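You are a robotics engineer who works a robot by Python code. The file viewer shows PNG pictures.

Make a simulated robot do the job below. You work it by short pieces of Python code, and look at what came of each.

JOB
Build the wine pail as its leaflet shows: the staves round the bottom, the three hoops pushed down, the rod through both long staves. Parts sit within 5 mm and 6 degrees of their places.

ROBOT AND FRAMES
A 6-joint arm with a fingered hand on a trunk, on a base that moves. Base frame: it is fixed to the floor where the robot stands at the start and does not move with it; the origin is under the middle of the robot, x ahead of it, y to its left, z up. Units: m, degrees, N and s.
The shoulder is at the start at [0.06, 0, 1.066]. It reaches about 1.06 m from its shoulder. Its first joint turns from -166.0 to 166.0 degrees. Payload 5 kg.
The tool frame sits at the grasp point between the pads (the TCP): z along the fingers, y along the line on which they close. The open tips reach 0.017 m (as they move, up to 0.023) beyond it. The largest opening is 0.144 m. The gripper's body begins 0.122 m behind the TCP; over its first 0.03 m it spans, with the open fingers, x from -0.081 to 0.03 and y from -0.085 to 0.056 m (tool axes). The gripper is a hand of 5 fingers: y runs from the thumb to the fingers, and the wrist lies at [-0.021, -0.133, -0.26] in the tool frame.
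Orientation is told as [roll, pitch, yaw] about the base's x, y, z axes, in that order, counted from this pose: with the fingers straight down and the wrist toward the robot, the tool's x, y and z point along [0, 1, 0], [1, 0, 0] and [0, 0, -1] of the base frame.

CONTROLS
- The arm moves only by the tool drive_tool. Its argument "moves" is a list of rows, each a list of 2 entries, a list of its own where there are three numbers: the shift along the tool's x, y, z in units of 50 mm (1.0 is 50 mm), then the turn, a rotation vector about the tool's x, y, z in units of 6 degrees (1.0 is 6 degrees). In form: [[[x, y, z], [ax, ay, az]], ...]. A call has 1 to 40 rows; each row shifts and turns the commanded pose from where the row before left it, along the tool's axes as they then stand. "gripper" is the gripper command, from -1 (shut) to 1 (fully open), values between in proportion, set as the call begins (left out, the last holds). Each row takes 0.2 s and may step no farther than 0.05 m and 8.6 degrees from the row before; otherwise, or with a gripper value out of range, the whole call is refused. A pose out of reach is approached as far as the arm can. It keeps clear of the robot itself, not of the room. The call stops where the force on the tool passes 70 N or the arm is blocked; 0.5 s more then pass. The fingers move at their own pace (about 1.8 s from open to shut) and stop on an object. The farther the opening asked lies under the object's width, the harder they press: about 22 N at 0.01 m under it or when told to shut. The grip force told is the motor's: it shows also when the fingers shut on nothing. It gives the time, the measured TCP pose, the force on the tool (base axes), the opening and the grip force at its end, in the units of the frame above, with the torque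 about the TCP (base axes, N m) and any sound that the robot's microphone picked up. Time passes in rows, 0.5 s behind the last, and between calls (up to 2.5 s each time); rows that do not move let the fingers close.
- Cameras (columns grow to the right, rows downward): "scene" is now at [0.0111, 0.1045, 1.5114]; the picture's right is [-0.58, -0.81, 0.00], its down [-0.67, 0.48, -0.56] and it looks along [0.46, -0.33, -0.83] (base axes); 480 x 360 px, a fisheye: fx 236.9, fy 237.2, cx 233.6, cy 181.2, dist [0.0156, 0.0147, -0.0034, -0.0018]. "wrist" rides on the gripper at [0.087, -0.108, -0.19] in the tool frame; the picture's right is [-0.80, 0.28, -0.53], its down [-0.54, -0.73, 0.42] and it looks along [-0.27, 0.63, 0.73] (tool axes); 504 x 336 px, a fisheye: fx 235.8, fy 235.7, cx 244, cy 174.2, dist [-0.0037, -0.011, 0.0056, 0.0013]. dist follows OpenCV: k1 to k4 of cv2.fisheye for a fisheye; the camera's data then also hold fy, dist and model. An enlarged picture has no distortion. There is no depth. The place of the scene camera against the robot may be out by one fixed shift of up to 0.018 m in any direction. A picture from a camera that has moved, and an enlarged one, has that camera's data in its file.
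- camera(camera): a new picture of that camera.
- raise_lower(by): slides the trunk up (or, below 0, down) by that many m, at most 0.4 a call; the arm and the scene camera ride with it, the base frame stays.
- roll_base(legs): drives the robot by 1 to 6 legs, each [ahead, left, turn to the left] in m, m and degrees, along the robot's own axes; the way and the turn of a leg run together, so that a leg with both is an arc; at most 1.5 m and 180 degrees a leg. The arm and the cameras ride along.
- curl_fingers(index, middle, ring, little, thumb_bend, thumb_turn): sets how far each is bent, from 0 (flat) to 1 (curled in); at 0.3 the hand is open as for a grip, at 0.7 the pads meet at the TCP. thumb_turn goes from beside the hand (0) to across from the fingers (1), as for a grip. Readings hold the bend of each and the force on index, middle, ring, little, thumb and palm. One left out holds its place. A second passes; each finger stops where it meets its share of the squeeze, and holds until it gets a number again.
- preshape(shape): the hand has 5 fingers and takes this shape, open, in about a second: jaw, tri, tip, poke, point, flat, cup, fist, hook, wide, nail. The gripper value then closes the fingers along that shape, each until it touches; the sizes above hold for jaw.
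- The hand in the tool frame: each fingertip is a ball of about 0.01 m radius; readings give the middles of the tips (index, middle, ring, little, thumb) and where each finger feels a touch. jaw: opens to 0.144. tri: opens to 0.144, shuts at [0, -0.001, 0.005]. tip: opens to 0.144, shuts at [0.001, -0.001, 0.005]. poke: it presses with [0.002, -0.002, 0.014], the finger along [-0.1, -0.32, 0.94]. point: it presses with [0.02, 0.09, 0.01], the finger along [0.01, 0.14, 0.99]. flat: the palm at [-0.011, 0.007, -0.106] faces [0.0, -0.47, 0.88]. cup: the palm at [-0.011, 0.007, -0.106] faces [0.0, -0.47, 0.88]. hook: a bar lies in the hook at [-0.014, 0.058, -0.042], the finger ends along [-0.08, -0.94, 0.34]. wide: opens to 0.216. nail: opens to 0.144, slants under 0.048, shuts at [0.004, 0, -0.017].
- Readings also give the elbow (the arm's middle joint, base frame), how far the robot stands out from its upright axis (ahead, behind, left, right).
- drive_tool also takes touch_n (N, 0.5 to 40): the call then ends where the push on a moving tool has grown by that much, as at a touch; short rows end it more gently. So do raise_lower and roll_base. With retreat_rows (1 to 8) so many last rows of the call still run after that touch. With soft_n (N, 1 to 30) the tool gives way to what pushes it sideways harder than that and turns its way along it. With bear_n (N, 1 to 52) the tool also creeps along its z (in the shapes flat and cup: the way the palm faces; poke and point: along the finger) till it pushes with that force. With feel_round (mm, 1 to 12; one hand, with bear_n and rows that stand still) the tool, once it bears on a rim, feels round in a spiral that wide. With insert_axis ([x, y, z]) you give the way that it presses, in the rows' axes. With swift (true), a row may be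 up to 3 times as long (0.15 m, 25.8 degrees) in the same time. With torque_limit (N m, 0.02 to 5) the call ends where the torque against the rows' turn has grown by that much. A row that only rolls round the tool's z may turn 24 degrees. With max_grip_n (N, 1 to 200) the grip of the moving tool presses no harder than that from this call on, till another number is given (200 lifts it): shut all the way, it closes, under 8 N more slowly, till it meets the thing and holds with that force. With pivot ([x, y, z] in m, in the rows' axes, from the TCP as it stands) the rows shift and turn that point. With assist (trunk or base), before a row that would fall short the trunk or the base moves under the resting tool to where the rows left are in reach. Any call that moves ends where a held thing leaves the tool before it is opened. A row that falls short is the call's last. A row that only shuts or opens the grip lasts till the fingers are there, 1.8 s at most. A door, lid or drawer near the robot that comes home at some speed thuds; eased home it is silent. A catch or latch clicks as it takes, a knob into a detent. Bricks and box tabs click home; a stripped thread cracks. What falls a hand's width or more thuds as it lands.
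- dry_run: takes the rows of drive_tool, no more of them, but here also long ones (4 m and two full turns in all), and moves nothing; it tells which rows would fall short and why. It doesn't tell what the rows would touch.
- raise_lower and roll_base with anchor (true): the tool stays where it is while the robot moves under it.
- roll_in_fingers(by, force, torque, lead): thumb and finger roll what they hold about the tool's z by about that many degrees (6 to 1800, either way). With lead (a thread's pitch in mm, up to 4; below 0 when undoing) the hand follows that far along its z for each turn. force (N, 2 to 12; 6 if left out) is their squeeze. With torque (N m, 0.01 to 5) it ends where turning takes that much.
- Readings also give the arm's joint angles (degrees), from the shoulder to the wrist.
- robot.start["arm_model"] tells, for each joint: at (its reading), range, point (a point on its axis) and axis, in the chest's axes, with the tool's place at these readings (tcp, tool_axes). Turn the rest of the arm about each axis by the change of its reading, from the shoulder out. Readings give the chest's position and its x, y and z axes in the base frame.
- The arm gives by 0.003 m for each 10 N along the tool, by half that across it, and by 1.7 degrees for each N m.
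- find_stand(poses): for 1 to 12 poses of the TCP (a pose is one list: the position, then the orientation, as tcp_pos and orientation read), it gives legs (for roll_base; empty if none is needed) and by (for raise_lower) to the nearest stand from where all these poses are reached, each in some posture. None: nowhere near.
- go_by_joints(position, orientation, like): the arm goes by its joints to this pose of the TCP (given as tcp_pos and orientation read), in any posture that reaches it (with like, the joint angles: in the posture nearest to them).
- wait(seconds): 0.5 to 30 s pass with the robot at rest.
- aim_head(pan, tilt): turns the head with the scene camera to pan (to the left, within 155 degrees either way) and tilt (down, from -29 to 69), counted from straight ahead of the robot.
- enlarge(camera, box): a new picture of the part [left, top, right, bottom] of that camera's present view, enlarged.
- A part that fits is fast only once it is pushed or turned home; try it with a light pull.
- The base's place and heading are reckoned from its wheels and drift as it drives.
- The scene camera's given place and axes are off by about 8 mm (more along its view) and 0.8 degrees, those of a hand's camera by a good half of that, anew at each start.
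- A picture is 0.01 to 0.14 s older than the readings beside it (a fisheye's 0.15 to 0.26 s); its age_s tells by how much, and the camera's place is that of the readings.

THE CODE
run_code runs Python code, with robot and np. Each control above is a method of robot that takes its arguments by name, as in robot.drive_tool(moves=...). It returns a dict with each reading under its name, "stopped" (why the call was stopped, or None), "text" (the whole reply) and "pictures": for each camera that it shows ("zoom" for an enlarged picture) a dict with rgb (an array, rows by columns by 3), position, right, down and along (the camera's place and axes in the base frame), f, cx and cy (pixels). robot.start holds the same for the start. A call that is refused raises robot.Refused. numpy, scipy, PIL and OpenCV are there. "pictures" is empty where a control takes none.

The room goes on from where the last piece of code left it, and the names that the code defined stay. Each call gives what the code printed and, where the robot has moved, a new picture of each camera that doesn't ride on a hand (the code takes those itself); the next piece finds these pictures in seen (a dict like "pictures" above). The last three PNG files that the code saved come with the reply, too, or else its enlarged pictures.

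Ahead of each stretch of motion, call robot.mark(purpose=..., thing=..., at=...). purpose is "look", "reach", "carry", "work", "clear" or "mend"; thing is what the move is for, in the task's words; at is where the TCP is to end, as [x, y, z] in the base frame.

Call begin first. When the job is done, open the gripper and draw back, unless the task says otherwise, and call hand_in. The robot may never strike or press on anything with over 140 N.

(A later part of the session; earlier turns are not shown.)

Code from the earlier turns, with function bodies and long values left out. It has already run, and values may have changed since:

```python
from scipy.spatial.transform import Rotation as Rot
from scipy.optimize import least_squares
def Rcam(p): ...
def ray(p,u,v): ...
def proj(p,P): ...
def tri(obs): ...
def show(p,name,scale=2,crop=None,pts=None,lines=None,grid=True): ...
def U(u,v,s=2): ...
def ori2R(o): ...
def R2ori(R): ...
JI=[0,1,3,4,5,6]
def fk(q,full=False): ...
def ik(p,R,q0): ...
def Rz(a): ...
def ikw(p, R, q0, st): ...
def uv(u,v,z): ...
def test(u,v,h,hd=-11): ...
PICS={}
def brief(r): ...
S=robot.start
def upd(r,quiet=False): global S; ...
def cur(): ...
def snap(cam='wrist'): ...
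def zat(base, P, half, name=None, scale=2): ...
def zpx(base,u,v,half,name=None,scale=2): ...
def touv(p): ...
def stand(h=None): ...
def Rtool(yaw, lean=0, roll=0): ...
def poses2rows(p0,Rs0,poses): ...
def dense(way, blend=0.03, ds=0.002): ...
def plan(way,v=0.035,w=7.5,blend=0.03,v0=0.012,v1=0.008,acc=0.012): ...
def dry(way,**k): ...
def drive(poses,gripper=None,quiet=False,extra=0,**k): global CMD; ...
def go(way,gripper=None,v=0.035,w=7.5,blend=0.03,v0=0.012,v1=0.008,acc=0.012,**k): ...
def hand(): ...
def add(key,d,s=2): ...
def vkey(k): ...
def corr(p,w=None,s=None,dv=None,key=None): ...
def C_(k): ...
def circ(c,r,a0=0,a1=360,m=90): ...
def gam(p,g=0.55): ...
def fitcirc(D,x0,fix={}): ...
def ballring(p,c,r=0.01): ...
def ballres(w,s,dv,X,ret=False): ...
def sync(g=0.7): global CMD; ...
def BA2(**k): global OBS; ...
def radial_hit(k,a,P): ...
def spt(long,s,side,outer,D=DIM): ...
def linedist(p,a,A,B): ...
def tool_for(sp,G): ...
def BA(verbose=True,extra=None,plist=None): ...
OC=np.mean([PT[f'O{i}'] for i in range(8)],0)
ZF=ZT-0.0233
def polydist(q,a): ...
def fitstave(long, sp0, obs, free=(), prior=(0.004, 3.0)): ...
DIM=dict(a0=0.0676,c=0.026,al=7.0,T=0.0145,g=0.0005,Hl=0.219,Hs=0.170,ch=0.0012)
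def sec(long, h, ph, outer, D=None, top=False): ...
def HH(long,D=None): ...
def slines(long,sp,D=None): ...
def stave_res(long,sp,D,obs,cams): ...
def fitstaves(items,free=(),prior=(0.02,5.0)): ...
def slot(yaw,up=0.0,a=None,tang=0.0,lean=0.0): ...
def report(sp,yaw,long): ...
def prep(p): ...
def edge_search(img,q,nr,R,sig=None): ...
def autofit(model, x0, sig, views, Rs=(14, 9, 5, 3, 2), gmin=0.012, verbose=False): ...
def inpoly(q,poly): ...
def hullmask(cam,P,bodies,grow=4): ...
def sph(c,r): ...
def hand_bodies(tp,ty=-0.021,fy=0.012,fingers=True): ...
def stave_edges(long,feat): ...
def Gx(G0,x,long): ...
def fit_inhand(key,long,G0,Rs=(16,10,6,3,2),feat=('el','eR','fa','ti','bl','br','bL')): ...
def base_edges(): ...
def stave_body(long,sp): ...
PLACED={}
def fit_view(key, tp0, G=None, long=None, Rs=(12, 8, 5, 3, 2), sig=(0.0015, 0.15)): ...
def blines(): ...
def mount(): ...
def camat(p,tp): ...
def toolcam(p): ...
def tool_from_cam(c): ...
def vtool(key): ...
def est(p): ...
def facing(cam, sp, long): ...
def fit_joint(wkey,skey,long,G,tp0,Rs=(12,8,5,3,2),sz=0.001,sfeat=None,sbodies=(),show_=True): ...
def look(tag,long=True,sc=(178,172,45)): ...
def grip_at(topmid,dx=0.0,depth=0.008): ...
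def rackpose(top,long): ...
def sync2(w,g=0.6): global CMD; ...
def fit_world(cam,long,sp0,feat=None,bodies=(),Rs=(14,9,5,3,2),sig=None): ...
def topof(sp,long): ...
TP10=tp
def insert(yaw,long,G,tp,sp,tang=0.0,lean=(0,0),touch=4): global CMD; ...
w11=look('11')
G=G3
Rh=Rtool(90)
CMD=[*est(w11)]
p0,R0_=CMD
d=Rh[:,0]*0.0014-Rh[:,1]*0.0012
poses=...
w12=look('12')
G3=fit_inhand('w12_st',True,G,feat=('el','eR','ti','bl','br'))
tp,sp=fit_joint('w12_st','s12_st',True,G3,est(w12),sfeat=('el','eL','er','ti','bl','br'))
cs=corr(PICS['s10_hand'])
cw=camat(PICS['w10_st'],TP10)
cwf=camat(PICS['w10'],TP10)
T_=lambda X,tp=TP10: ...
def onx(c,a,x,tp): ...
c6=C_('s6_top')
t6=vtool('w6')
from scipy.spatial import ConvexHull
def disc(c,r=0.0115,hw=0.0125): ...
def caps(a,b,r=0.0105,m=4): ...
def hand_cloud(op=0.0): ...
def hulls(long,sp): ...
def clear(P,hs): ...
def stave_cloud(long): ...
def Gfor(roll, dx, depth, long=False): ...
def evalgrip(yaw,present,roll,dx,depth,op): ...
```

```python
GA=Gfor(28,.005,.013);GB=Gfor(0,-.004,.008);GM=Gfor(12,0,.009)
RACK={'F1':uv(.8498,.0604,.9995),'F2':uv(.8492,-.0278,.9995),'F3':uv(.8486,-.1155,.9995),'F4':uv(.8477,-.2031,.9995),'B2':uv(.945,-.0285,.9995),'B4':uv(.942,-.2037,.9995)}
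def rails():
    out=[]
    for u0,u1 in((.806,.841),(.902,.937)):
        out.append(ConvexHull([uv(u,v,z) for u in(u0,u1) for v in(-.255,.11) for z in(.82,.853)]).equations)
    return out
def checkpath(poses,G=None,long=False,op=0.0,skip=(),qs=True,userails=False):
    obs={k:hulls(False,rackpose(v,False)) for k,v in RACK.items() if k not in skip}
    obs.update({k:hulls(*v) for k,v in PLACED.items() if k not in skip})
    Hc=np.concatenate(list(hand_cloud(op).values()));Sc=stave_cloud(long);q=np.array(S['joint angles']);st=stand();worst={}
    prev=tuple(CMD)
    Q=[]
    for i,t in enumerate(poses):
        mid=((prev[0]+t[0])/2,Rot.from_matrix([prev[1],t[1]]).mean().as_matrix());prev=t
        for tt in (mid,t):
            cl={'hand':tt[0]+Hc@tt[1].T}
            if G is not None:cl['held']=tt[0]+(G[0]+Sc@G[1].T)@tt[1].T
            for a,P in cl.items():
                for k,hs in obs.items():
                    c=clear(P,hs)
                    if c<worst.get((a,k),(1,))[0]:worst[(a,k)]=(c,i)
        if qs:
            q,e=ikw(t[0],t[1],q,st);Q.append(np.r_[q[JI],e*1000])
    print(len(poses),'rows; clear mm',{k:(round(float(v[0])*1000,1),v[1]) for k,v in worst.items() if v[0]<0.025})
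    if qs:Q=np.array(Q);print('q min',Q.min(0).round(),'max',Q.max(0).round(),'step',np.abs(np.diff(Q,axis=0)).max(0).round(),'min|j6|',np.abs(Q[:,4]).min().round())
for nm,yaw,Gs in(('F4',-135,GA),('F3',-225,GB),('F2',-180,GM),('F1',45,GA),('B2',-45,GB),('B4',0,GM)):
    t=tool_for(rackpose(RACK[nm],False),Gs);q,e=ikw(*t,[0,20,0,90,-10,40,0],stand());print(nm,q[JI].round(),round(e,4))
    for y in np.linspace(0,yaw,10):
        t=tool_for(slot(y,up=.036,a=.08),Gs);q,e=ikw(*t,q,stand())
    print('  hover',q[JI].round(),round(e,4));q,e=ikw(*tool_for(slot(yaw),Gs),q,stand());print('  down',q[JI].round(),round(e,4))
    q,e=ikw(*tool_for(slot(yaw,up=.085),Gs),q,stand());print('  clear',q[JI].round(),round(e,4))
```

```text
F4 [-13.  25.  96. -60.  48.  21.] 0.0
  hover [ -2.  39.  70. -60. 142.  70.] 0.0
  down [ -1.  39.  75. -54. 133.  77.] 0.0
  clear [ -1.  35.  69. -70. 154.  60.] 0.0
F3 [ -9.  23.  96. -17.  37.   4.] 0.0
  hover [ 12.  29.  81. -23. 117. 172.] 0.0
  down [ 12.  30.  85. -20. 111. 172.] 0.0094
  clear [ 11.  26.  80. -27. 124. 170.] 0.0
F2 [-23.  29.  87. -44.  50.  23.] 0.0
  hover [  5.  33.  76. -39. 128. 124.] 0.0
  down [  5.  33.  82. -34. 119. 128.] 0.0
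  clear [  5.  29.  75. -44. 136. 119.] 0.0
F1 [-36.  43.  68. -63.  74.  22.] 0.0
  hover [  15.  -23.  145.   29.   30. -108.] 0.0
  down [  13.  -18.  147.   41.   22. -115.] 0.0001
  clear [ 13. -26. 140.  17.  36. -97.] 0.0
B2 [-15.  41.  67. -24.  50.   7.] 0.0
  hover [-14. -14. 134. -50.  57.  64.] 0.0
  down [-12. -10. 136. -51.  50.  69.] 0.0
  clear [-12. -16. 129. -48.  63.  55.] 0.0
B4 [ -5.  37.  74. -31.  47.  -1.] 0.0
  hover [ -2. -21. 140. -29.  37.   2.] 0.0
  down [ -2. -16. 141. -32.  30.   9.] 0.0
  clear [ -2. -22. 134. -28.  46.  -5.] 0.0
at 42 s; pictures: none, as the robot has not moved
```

```python
GB2=Gfor(10,-.004,.009);print(evalgrip(-225,[90,-90,-135],10,-.004,.009,0))
q=[5,33,82,0,-34,119,128];q=np.array([12,30,0,85,-20,111,165.])
print(ikw(*tool_for(slot(-225),GB2),q,stand()))
CMD=[*est(w12)];p0,R0_=CMD
tg=tool_for(rackpose(RACK['F4'],False),GA);ax=Rtool(0,7)[:,2]
way=[(p0+[0,0,0.045],R0_),(uv(.76,-.27,1.09),Rtool(40,6,14)),(tg[0]-ax*0.06,tg[1]),(tg[0]-ax*0.038,tg[1])]
poses=plan([tuple(CMD)]+way,blend=0.02,v0=0.008,acc=0.01)
checkpath(poses,op=0.013)
robot.mark(purpose='clear',thing='long stave',at=list(map(float,p0+[0,0,0.045])))
r=drive([],gripper=-0.47,extra=2,quiet=True);hand()
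robot.mark(purpose='reach',thing='short stave',at=list(map(float,tg[0])))
r=drive(poses,extra=1)
def rack_look(tag,nm):
    w=snap();PICS['w'+tag]=w
    PICS['w'+tag+'_g']=zat(w,RACK[nm]-[0,0,0.05],62)
    t=est(w);c=camat(PICS['w'+tag+'_g'],t)
    spx=fit_world(c,False,rackpose(RACK[nm],False),feat=('ti','bl','br','eR','ta','el'),bodies=hand_bodies(t,ty=-0.031,fy=0.029),sig=np.r_[.002,.002,.0004,np.radians([0.7,0.3,1.2])])
    print(nm,'top',touv(topof(spx,False)),'was',touv(RACK[nm]),'rot',np.degrees(Rot.from_matrix(Rtool(0).T@spx[1]).as_rotvec()))
    show(c,'a.png',lines=slines(False,spx));return w,spx
w13,spx=rack_look('13','F4')
PICS['s13']=snap('scene');PICS['s13_st']=zpx(PICS['s13'],178,172,45,'b.png')
```

```text
{'idx': np.float64(5.1), 'mid': np.float64(23.8), 'ring': np.float64(22.7), 'lit': np.float64(31.6), 'th': np.float64(15.6)}
(array([ 15.0653,  25.9319,   0.    ,  92.0358, -10.5601, 103.3641, 167.315 ]), np.float64(4.702615652973666e-13))
17 rows; clear mm {('hand', 'F4'): (12.6, 16), ('hand', 90): (7.6, 1)}
q min [ -13.    4.   93.  -57.   38. -149.    0.] max [ 22.  23. 107.  14.  96.  15.   0.] step [ 5.  4.  4. 15.  8. 21.  0.] min|j6| 38.0
{'shape': 'tri', 'bend': [0.59, 0.6, 0.95, 0.96, 0.59, 1.0], 'finger forces': [0.1, 0.1, 0.1, 0.1, 0.0, 0.1], 'fingertips': [[0.0118, 0.0282, 0.006], [-0.0116, 0.029, 0.0056], [-0.0353, -0.0099, -0.078], [-0.0517, -0.0125, -0.0872], [-0.0002, -0.0316, 0.0036]], 'gripper_width': 0.038, 'finger_force': 0.1}
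{'stopped': None, 'clock': 47.4, 'tcp_pos': [0.7935, -0.3587, 1.0242], 'orientation': [-28.0, 7.2, -11.2], 'contact_force': [0.4, 0.5, -0.3], 'wrist_torque': [0.0, 0.0, 0.02], 'gripper_width': 0.038, 'finger_force': 0.2, 'joint angles': [-13.0, 23.1, 0.0, 93.2, -56.5, 51.7, 14.3], 'chest position': [0.0951, -0.2408, 1.1188]}
   joints allow a turn about the tool's z of : [110.0, -100.0]
rows 18 uvz [ 0.8481 -0.1977  1.0242] err mm [ 0.8412  0.1967 -0.5402] deg [0.0388 0.1962 0.    ]
edge pts 78 median |r| px 0.31 inliers 0.90
F4 top [ 0.8484 -0.2041  0.9994] was [ 0.8477 -0.2031  0.9995] rot [1.2533 0.8162 0.3754]
at 47 s; pictures: scene, a.png, b.png
```

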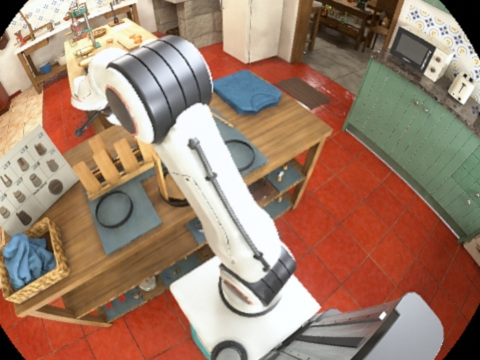

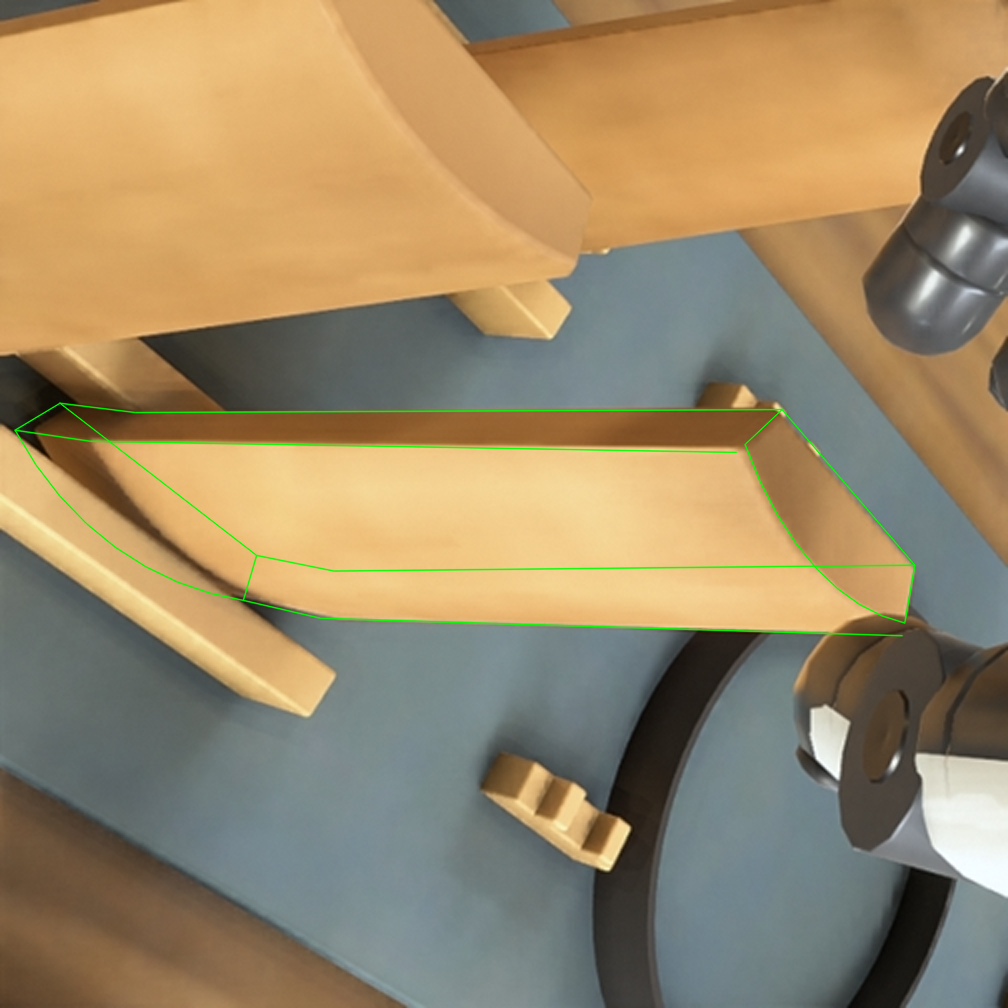

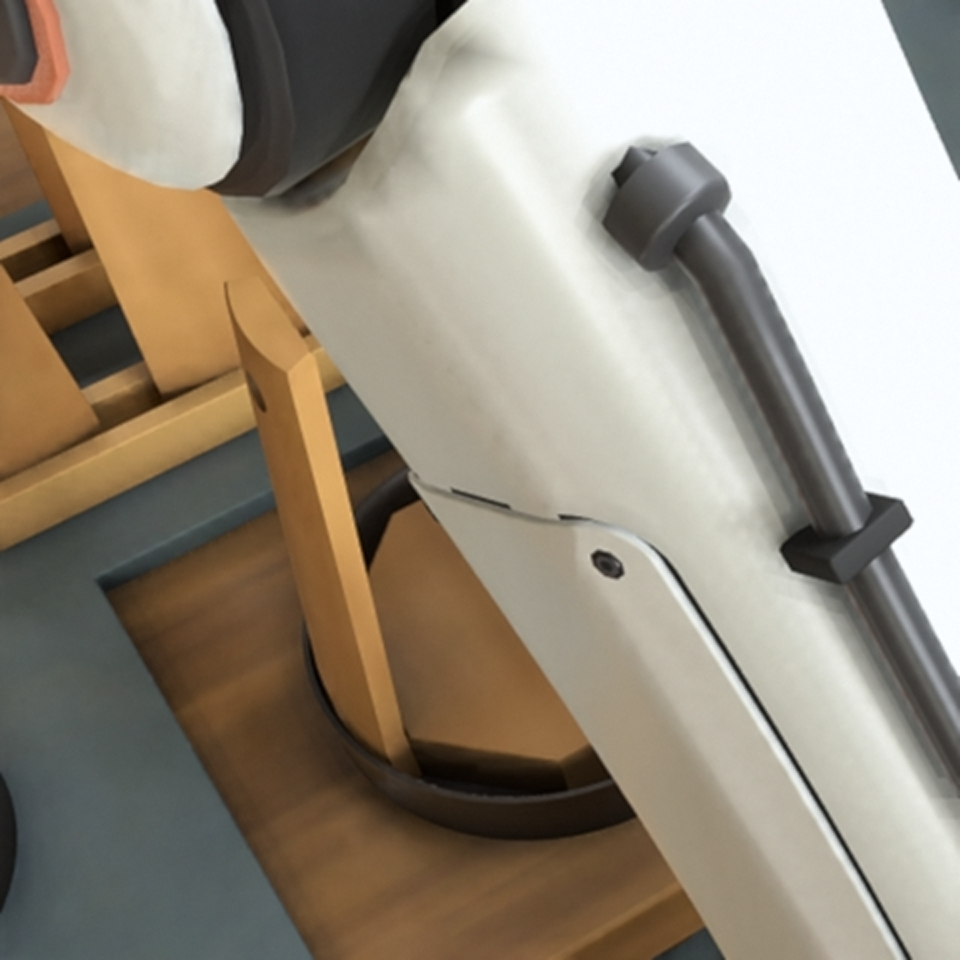

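```python
def pick(nm,Gs,w,spx):
    sync2(w)
    top=0.5*(topof(spx,False)+RACK[nm]);top[2]=RACK[nm][2]
    tg=tool_for(rackpose(top,False),Gs)
    go([tg],v=0.014,v0=0.008,v1=0.004,acc=0.006,quiet=True)
    drive([],gripper=-1,extra=2,max_grip_n=14);hand();RACK.pop(nm)
pick('F4',GA,w13,spx)
def held(u,v,up,yaw,Gs):
    # tool pose with the stave's top middle over (u,v) and its foot 'up' above the groove floor
    R=Rtool(yaw);t=sec(False,HH(False),0,0);ft=uv(u,v,ZF+up+HH(False))-R@t
    return tool_for((ft,R),Gs)
def lifted(dz):return (CMD[0]+[0,0,dz],CMD[1])
hov=tool_for(slot(-135,up=0.036,a=.083,tang=0.003),GA)
way=[lifted(0.04),held(.80,-.205,.052,-8,GA),held(.765,-.195,.052,-60,GA),held(.735,-.19,.048,-115,GA),hov]
poses=plan([tuple(CMD)]+way,v=0.03,blend=0.015,v0=0.006,acc=0.008,v1=0.005)
checkpath(poses,GA);print(robot.dry_run(moves=poses2rows(*CMD,poses))['text'])
for p,R in poses[:6]:print(touv(p+R@GA[0]))
```

```text
{'stopped': None, 'clock': 50.5, 'tcp_pos': [0.7912, -0.3577, 0.9856], 'orientation': [-27.8, 6.9, -11.1], 'contact_force': [-0.7, 0.5, -0.6], 'wrist_torque': [0.02, -0.02, 0.01], 'gripper_width': 0.009, 'finger_force': 14.0, 'joint angles': [-13.1, 24.9, 0.0, 96.4, -59.7, 47.3, 21.6], 'chest position': [0.0952, -0.2408, 1.1188]}
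   mean force : [-0.05, 0.16, 0.28]
   touch : [[0.0131, 0.003, 0.0063], [-0.0127, 0.0045, 0.005], None, None, [-0.001, -0.0097, 0.0057]]
   joints allow a turn about the tool's z of : [110.0, -110.0]
rows 2 uvz [ 0.8456 -0.1972  0.9856] err mm [ 2.8221  0.8458 -1.4234] deg [ 0.1754 -0.1365  0.0758]
{'shape': 'tri', 'bend': [0.69, 0.69, 0.97, 0.97, 0.65, 1.0], 'finger forces': [6.8, 4.7, 0.1, 0.0, 11.2, 0.0], 'fingertips': [[0.0128, 0.0113, 0.0053], [-0.0129, 0.0122, 0.0051], [-0.0349, -0.0104, -0.0819], [-0.0509, -0.0119, -0.0903], [-0.0003, -0.0203, 0.0042]], 'gripper_width': 0.009, 'finger_force': 14.0}
23 rows; clear mm {('hand', 'F3'): (24.4, 0), ('hand', 'B4'): (22.1, 0), ('hand', -90): (7.9, 22), ('held', 'F3'): (20.5, 2), ('held', -90): (8.6, 22)}
q min [-17.  19.  60. -76.  48.  17.   0.] max [ -2.  44.  99. -58. 148.  70.   0.] step [2. 3. 4. 5. 7. 7. 0.] min|j6| 48.0
every row is in reach
fingertips at the last pose, as now bent (base frame): [[0.653, -0.347, 1.005], [0.639, -0.33, 1.018], [0.66, -0.342, 1.107], [0.653, -0.334, 1.122], [0.672, -0.322, 1.017]]
[ 0.8315 -0.2036  0.8368]
[ 0.8315 -0.2036  0.8508]
[ 0.8246 -0.2035  0.8704]
[ 0.7951 -0.2029  0.8765]
[ 0.7804 -0.2004  0.8783]
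[ 0.776  -0.1971  0.8783]
at 51 s; pictures: scene
```

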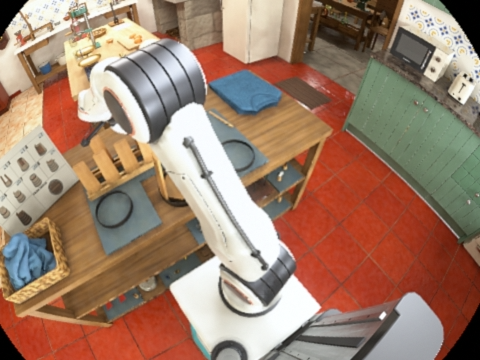

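```python
def carry(way):
    first=[lifted(z) for z in(0.005,0.016,0.030)]
    return first+plan([first[-1],lifted(0.045)]+way,v=0.03,blend=0.012,v0=0.016,acc=0.008,v1=0.005)
poses=carry(way[1:]);checkpath(poses,GA)
robot.mark(purpose='carry',thing='short stave',at=list(map(float,tool_for(slot(-135),GA)[0])))
r=drive(poses,extra=1);hand()
def look(tag,long=True,sc=(178,172,45),G=None):
    w=snap();PICS['w'+tag]=w;s=snap('scene');PICS['s'+tag]=s
    p,R=cur()
    if G is None:PICS['w'+tag+'_st']=zat(w,p+R[:,2]*0.07,66)
    else:
        c=camat(w,(p,R));q=proj(c,np.r_[stave_body(long,(p+R@G[0],R@G[1])),circ(OC,0.088)]);lo,hi=q.min(0),q.max(0)
        PICS['w'+tag+'_st']=zpx(w,*((lo+hi)/2),min(100,(hi-lo).max()/2+6))
    PICS['s'+tag+'_st']=zpx(s,*sc)
    return w
w14=look('14',False,G=GA)
G=fit_inhand('w14_st',False,GA,Rs=(24,16,10,6,3,2),feat=('el','eL','eR','fa','ti','bl','br','bL'));print((G[0]-GA[0])*1000,np.degrees(Rot.from_matrix(GA[1].T@G[1]).as_rotvec()))
tp,sp=fit_joint('w14_st',None,False,G,est(w14),Rs=(16,12,8,5,3,2));report(sp,-135,False);show(PICS['s14_st'],'b.png')
```

```text
25 rows; clear mm {('hand', 'F3'): (24.5, 0), ('hand', 'B4'): (22.1, 0), ('hand', -90): (7.9, 24), ('held', 'F3'): (21.3, 3), ('held', -90): (8.6, 24)}
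q min [-17.  18.  59. -76.  48.  16.   0.] max [ -2.  44.  99. -57. 148.  70.   0.] step [2. 2. 4. 5. 7. 7. 0.] min|j6| 48.0
{'stopped': None, 'clock': 56.2, 'tcp_pos': [0.656, -0.3367, 1.0175], 'orientation': [-27.8, 7.3, -146.2], 'contact_force': [0.5, -0.6, -0.8], 'wrist_torque': [-0.04, 0.0, -0.02], 'gripper_width': 0.0078, 'finger_force': 14.0, 'joint angles': [-1.7, 38.7, 0.0, 70.0, -60.3, 142.0, 69.9], 'chest position': [0.0953, -0.2412, 1.1188]}
   touch : [[0.0117, 0.0034, 0.006], [-0.0133, 0.0039, 0.0061], None, None, [-0.001, -0.011, 0.0049]]
   joints allow a turn about the tool's z of : [10.0, -230.0]
rows 26 uvz [ 0.7089 -0.2029  1.0175] err mm [ 0.1046 -1.1764 -1.0239] deg [ 0.0012 -0.3597  0.2251]
{'shape': 'tri', 'bend': [0.7, 0.69, 1.0, 1.0, 0.66, 1.0], 'finger forces': [7.6, 6.1, 0.1, 0.0, 13.6, 0.1], 'fingertips': [[0.0119, 0.0103, 0.0066], [-0.013, 0.0118, 0.0043], [-0.0348, -0.0069, -0.0938], [-0.0522, -0.0078, -0.0998], [-0.0007, -0.0199, 0.0047]], 'gripper_width': 0.0078, 'finger_force': 14.0}
edge pts 93 median |r| px 0.39 inliers 0.91
[ 1.0618 -4.5032 -1.8658] [ 1.3556 -1.2689  3.1225]
edge pts 42 median |r| px 0.04 inliers 0.98
shift uvz mm [-1.2207  0.7504  0.1618] deg [-0.0021  0.0136 -0.0094] bias [-0.0349  0.      0.      0.    ]
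foot: tang 5.9 a 88.1 up 36.6 | top: tang 8.1 a 66.7 up 204.7 | lean 1.6 roll -1.1 twist 2.9
at 56 s; pictures: scene, a.png, b.png
```

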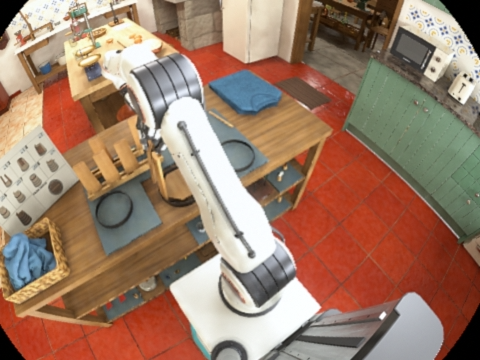

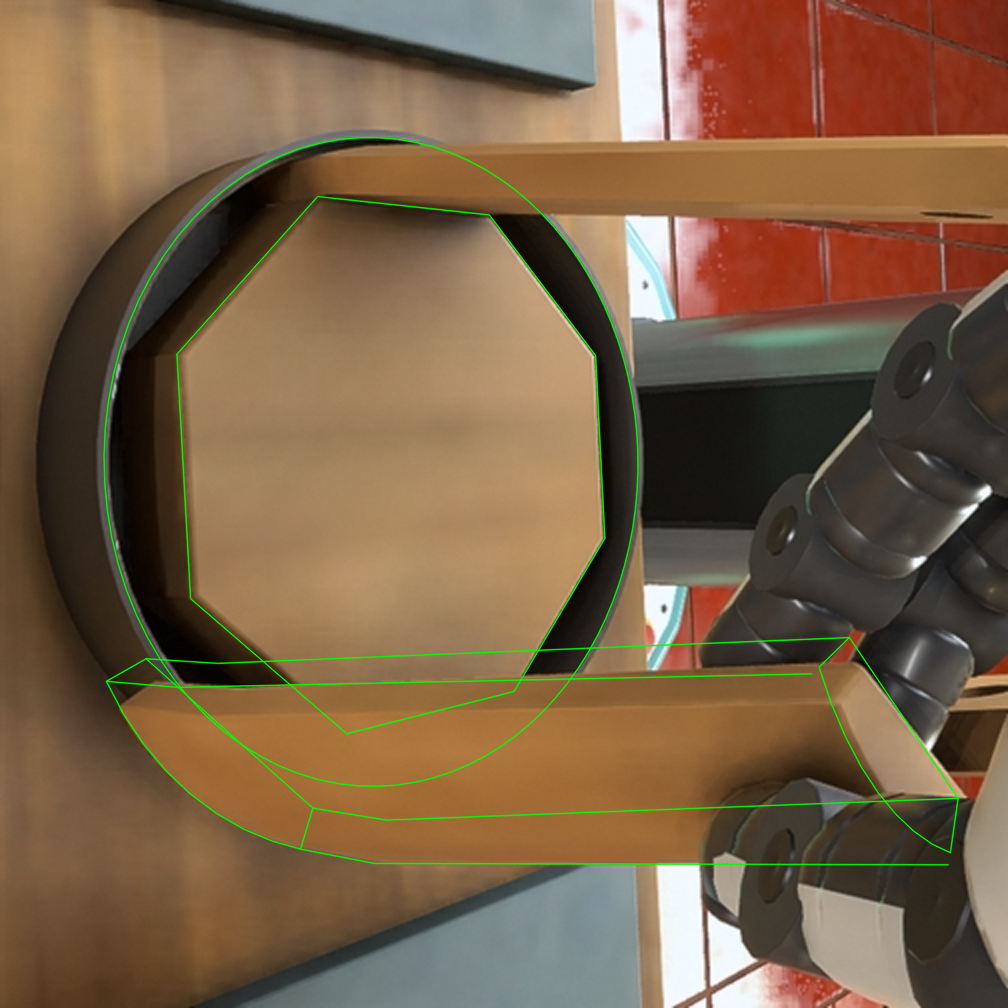

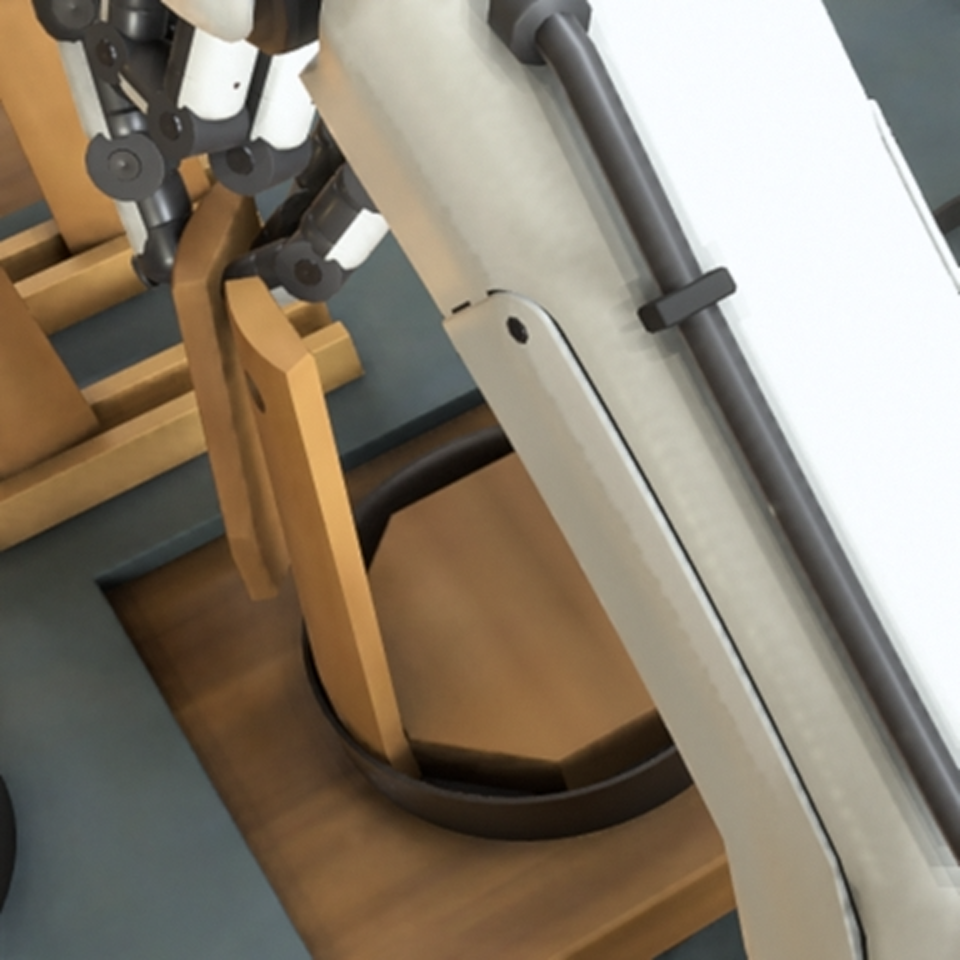

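```python
def manual_inhand(key,long,G0,picks):
    cam=toolcam(PICS[key]);obs=[(key,ft,p) for ft,p in picks]
    sg=np.r_[.003,.003,.002,np.radians([3,3,4])]
    f=lambda x:np.r_[stave_res(long,Gx(G0,x,long),DIM,obs,{key:cam})[0],x/sg]
    s=least_squares(f,np.zeros(6),x_scale=sg,loss='soft_l1',f_scale=1.5);print('manual rms',np.sqrt((s.fun[:-6]**2).mean()).round(2))
    return Gx(G0,s.x,long)
def gdiff(G,G0,long=False):
    t=sec(long,HH(long),0,0);print('top shift',G0[1].T@(G[0]+G[1]@t-G0[0]-G0[1]@t)*1000,'foot shift',G0[1].T@(G[0]-G0[0])*1000,'rot',np.degrees(Rot.from_matrix(G0[1].T@G[1]).as_rotvec()))
G=manual_inhand('w14_st',False,GA,[('tl',(856,661)),('el',[(300,684),(580,672)]),('eL',[(400,711),(700,704)]),('fL',(119,707)),('fl',(155,682)),('fa',[(165,775),(230,823),(300,848)]),('eR',[(400,864),(690,864)]),('ti',[(930,749)])]);gdiff(G,GA)
G=fit_inhand('w14_st',False,G,Rs=(4,3,2),feat=('el','eL','eR','fa','ti','bl','bL'));gdiff(G,GA)
tp,sp=fit_joint('w14_st',None,False,G,est(w14),Rs=(16,12,8,5,3,2));report(sp,-135,False)
cs=corr(PICS['s14_st']);show(cs,'b.png',lines=slines(False,sp)+slines(*PLACED[-90])+blines())
```

```text
manual rms 0.47
top shift [-0.461   0.7962 -0.189 ] foot shift [-3.5245 -4.4077 -0.8083] rot [ 1.7862 -0.8495 -1.6977]
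edge pts 106 median |r| px 0.31 inliers 0.95
top shift [-0.8484  0.9065 -0.1805] foot shift [-3.4065 -4.2114 -0.7803] rot [ 1.755  -0.668  -1.7856]
edge pts 44 median |r| px 0.06 inliers 0.98
shift uvz mm [-1.2312  0.7674  0.1673] deg [-0.0031  0.0128 -0.0063] bias [-0.0527  0.      0.      0.    ]
foot: tang 0.6 a 88.0 up 35.7 | top: tang 2.7 a 65.5 up 203.7 | lean 2.0 roll -0.5 twist -2.0
at 56 s; pictures: a.png, b.png
```

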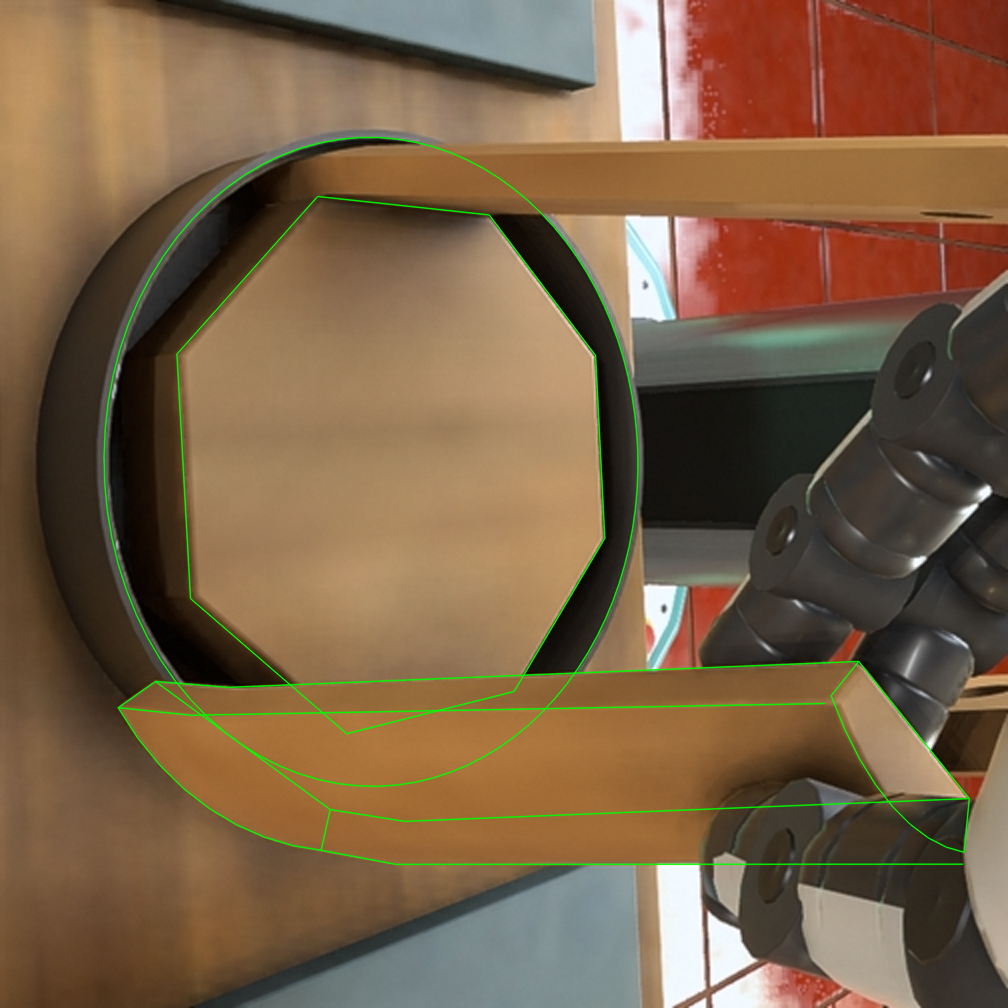

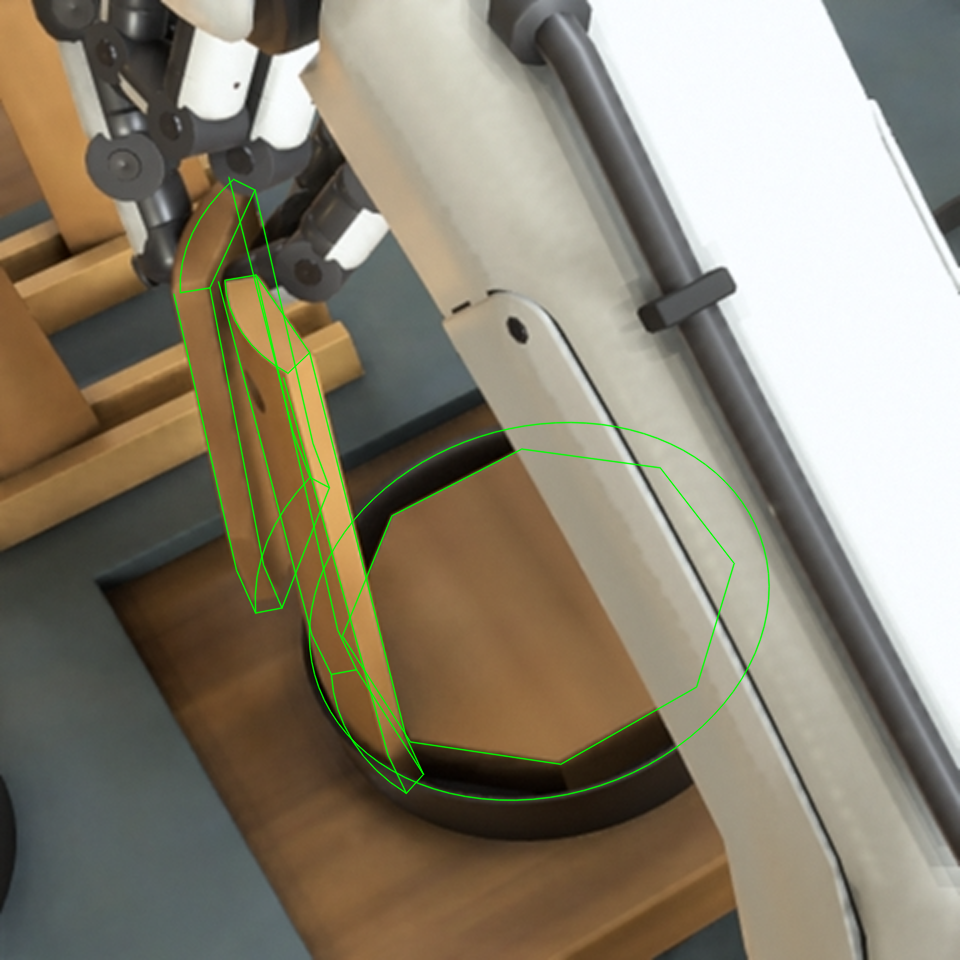

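```python
PICS['s14_f']=zpx(PICS['s14'],158,165,24,'c.png')
cs=corr(PICS['s14_st']);P,T=base_edges();m=np.array([proj(cs,p)[0][1]*2>proj(cs,p)[0][0]*2*1.6-330 for p in P])&hullmask(cs,P,[stave_body(*PLACED[-90])],5)
def shifted(c,x):
    q=dict(c);q['position']=c['position']+Rcam(c)[:,:2]@x;return q
x,_=autofit(lambda x:[(shifted(cs,x),P,T,m)],np.zeros(2),np.ones(2)*.002,[prep(PICS['s14_st'])],(5,3,2),gmin=.04,verbose=True);print(x)
SS=x
show(shifted(corr(PICS['s14_f']),SS),'b.png',lines=slines(False,sp))
```

```text
edge pts 24 median |r| px 0.04 inliers 1.00
[0.0002 0.0006]
at 56 s; pictures: c.png, b.png
```

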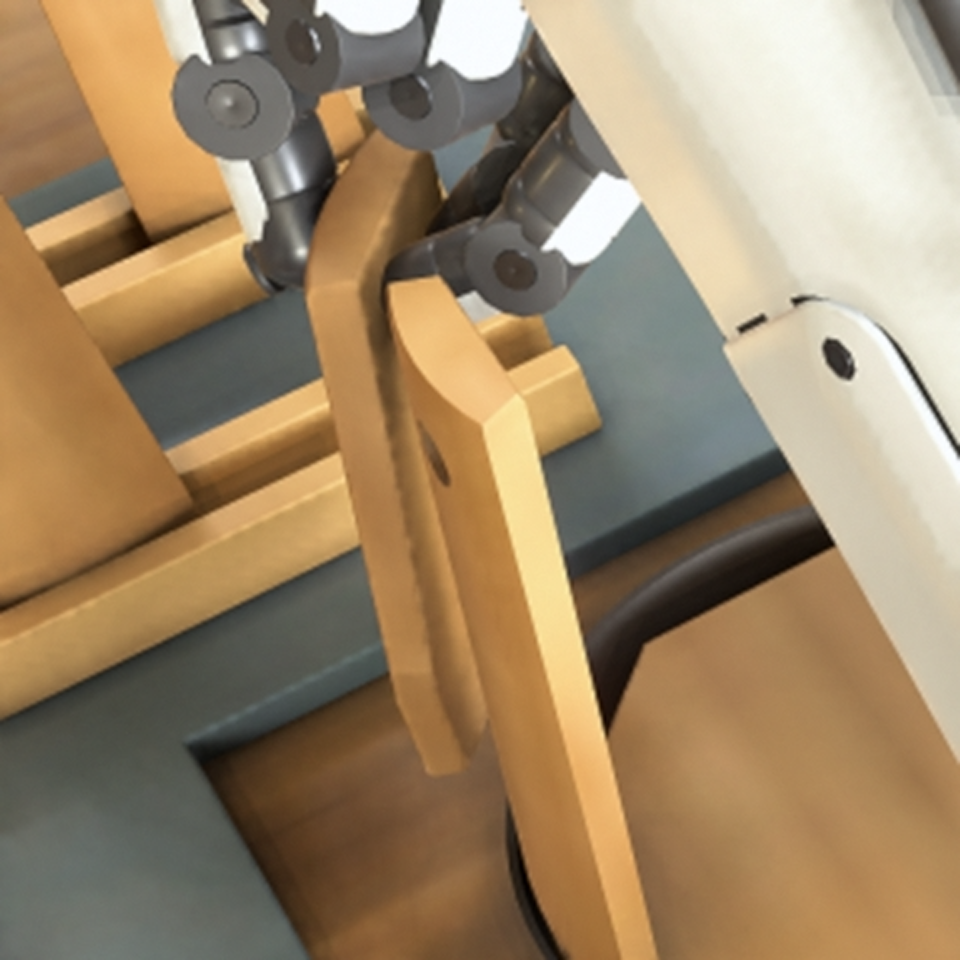

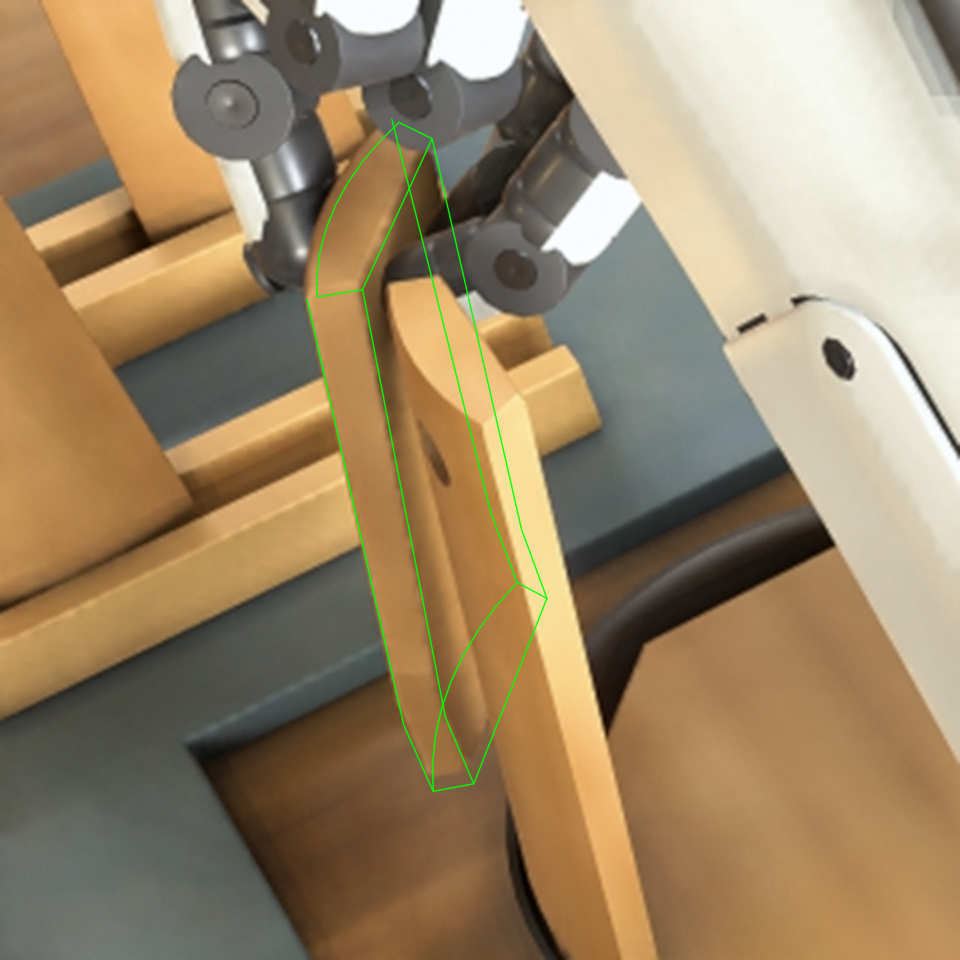

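```python
cams={'w':camat(PICS['w14_st'],tp),'s':shifted(corr(PICS['s14_f']),SS)}
obs=[('w',a,b) for a,b in [('tl',(856,661)),('el',[(300,684),(580,672)]),('eL',[(400,711),(700,704)]),('fL',(119,707)),('fl',(155,682)),('fa',[(165,775),(230,823),(300,848)]),('eR',[(400,864),(690,864)]),('ti',[(930,749)])]]
obs+=[('s','fR',(428,776)),('s','fr',(466,770)),('s','tr',(361,284)),('s','eR',[(312,310),(355,520),(399,705)]),('s','ti',[(385,232),(405,190)])]
def f(x):
    D=dict(DIM,Hs=x[6]);return np.r_[stave_res(False,(sp[0]+x[:3],sp[1]@Rot.from_rotvec(x[3:6]).as_matrix()),D,obs,cams)[0],(x[6]-.166)/.003]
s=least_squares(f,np.r_[np.zeros(6),.166],x_scale=.001,loss='soft_l1',f_scale=1.5);x=s.x;print(x,s.fun.round(1))
DIM['Hs']=float(x[6]);spn=(sp[0]+x[:3],sp[1]@Rot.from_rotvec(x[3:6]).as_matrix());report(spn,-135,False)
G=(tp[1].T@(spn[0]-tp[0]),tp[1].T@spn[1])
GA=Gfor(28,.005,.013);GB=Gfor(0,-.004,.008);GM=Gfor(12,0,.009);GB2=Gfor(10,-.004,.009);gdiff(G,GA)
# the long neighbours as they stand
c=camat(PICS['w14_st'],tp);show(c,'a.png',lines=slines(False,spn)+slines(*PLACED[90]));show(cams['s'],'b.png',lines=slines(False,spn)+slines(*PLACED[-90]))
```

```text
[ 0.0017 -0.0009  0.0034  0.0055  0.0042 -0.0038  0.1658] [ 0.3 -0.8 -0.1  0.1 -0.1 -0.2 -0.8  0.7 -0.  -0.1 -1.1 -0.3  0.  -0.7 -0.1  0.4 -0.   0.3  1.  -0.4  0.2  0.1  0.8 -0.5  0.5 -0.1  0.2 -0.1]
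foot: tang 2.3 a 88.9 up 39.1 | top: tang 3.7 a 66.0 up 204.1 | lean 2.4 roll -0.2 twist -2.2
top shift [ 0.2186  0.4822 -0.6227] foot shift [-1.6821 -5.4851 -1.3254] rot [ 2.0775 -0.4268 -1.9955]
at 56 s; pictures: a.png, b.png
```

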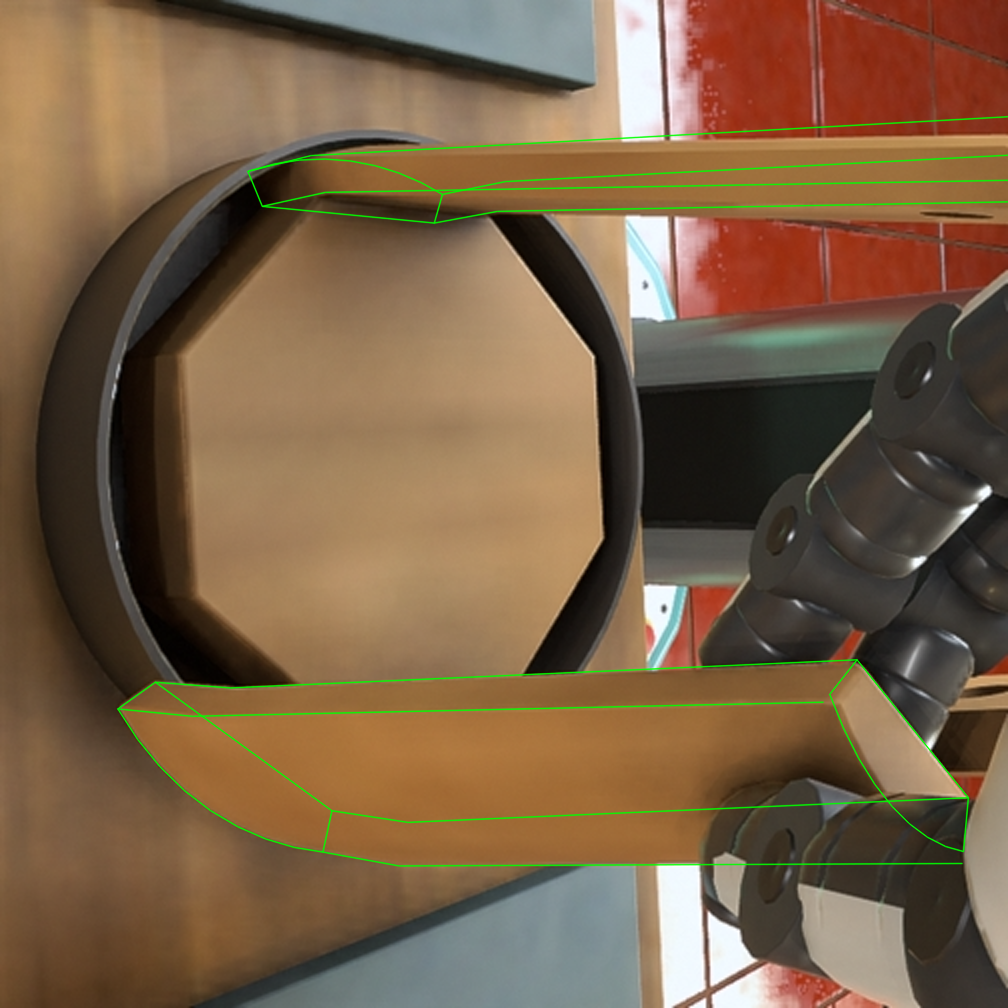

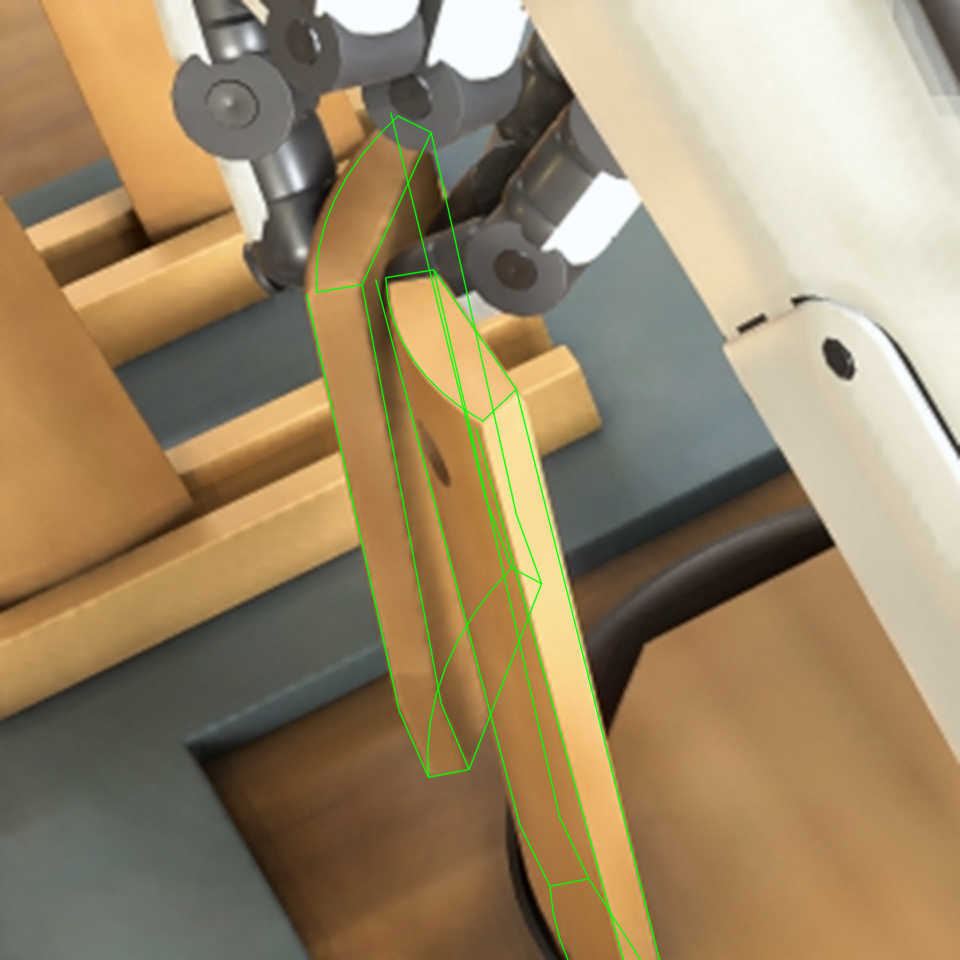

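```python
CMD=[tp[0].copy(),tp[1].copy()]
PLACED[90]=(True,slot(90,tang=-0.0004,lean=0.5))
m1=tool_for(slot(-135,up=0.029,a=.0688,tang=0.0008),G)
poses=plan([tuple(CMD),m1],v=0.008,v0=0.005,v1=0.002,acc=0.003,w=1.5);checkpath(poses,G,qs=False)
r=drive(poses,extra=1)
w15=look('15',False,G=G)
G2=fit_inhand('w15_st',False,G,Rs=(6,4,3,2),feat=('el','eL','eR','fa','ti','bl','bL'));gdiff(G2,G)
def tp_prior(w):
    e=est(w);return (0.5*(e[0]+CMD[0]),Rot.from_matrix([e[1],e[1],CMD[1]]).mean().as_matrix())
tp,sp=fit_joint('w15_st',None,False,G2,tp_prior(w15));report(sp,-135,False)
cs=shifted(corr(PICS['s15_st']),SS);show(cs,'b.png',lines=slines(False,sp)+blines())
```

```text
4 rows; clear mm {('hand', -90): (3.8, 2), ('hand', 90): (18.3, 3), ('held', -90): (1.1, 3)}
{'stopped': None, 'clock': 57.4, 'tcp_pos': [0.6435, -0.3401, 1.0094], 'orientation': [-27.6, 4.9, -148.6], 'contact_force': [0.1, 0.4, -1.1], 'wrist_torque': [-0.01, -0.02, 0.03], 'gripper_width': 0.0072, 'finger_force': 13.8, 'joint angles': [-1.2, 38.6, 0.0, 72.1, -60.1, 141.8, 72.7], 'chest position': [0.0951, -0.2412, 1.1188]}
   touch : [[0.0116, 0.0023, 0.0064], [-0.0127, 0.0036, 0.0049], None, None, [-0.001, -0.0118, 0.0053]]
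   joints allow a turn about the tool's z of : [10.0, -230.0]
rows 5 uvz [ 0.6973 -0.2086  1.0094] err mm [0.4821 1.3969 1.5073] deg [ 0.039   0.0593 -0.197 ]
edge pts 106 median |r| px 0.35 inliers 0.93
top shift [-2.0811  0.7127  0.9147] foot shift [ 0.8595 -0.9203  0.7209] rot [ 0.5557  1.1201 -1.0072]
edge pts 39 median |r| px 0.05 inliers 1.00
shift uvz mm [ 0.9156  1.0545 -0.0916] deg [ 0.0092 -0.0106 -0.0135] bias [0.0229 0.     0.     0.    ]
foot: tang 1.3 a 72.3 up 28.8 | top: tang -1.5 a 54.4 up 194.4 | lean 0.6 roll 1.1 twist -0.8
at 57 s; pictures: scene, a.png, b.png
```

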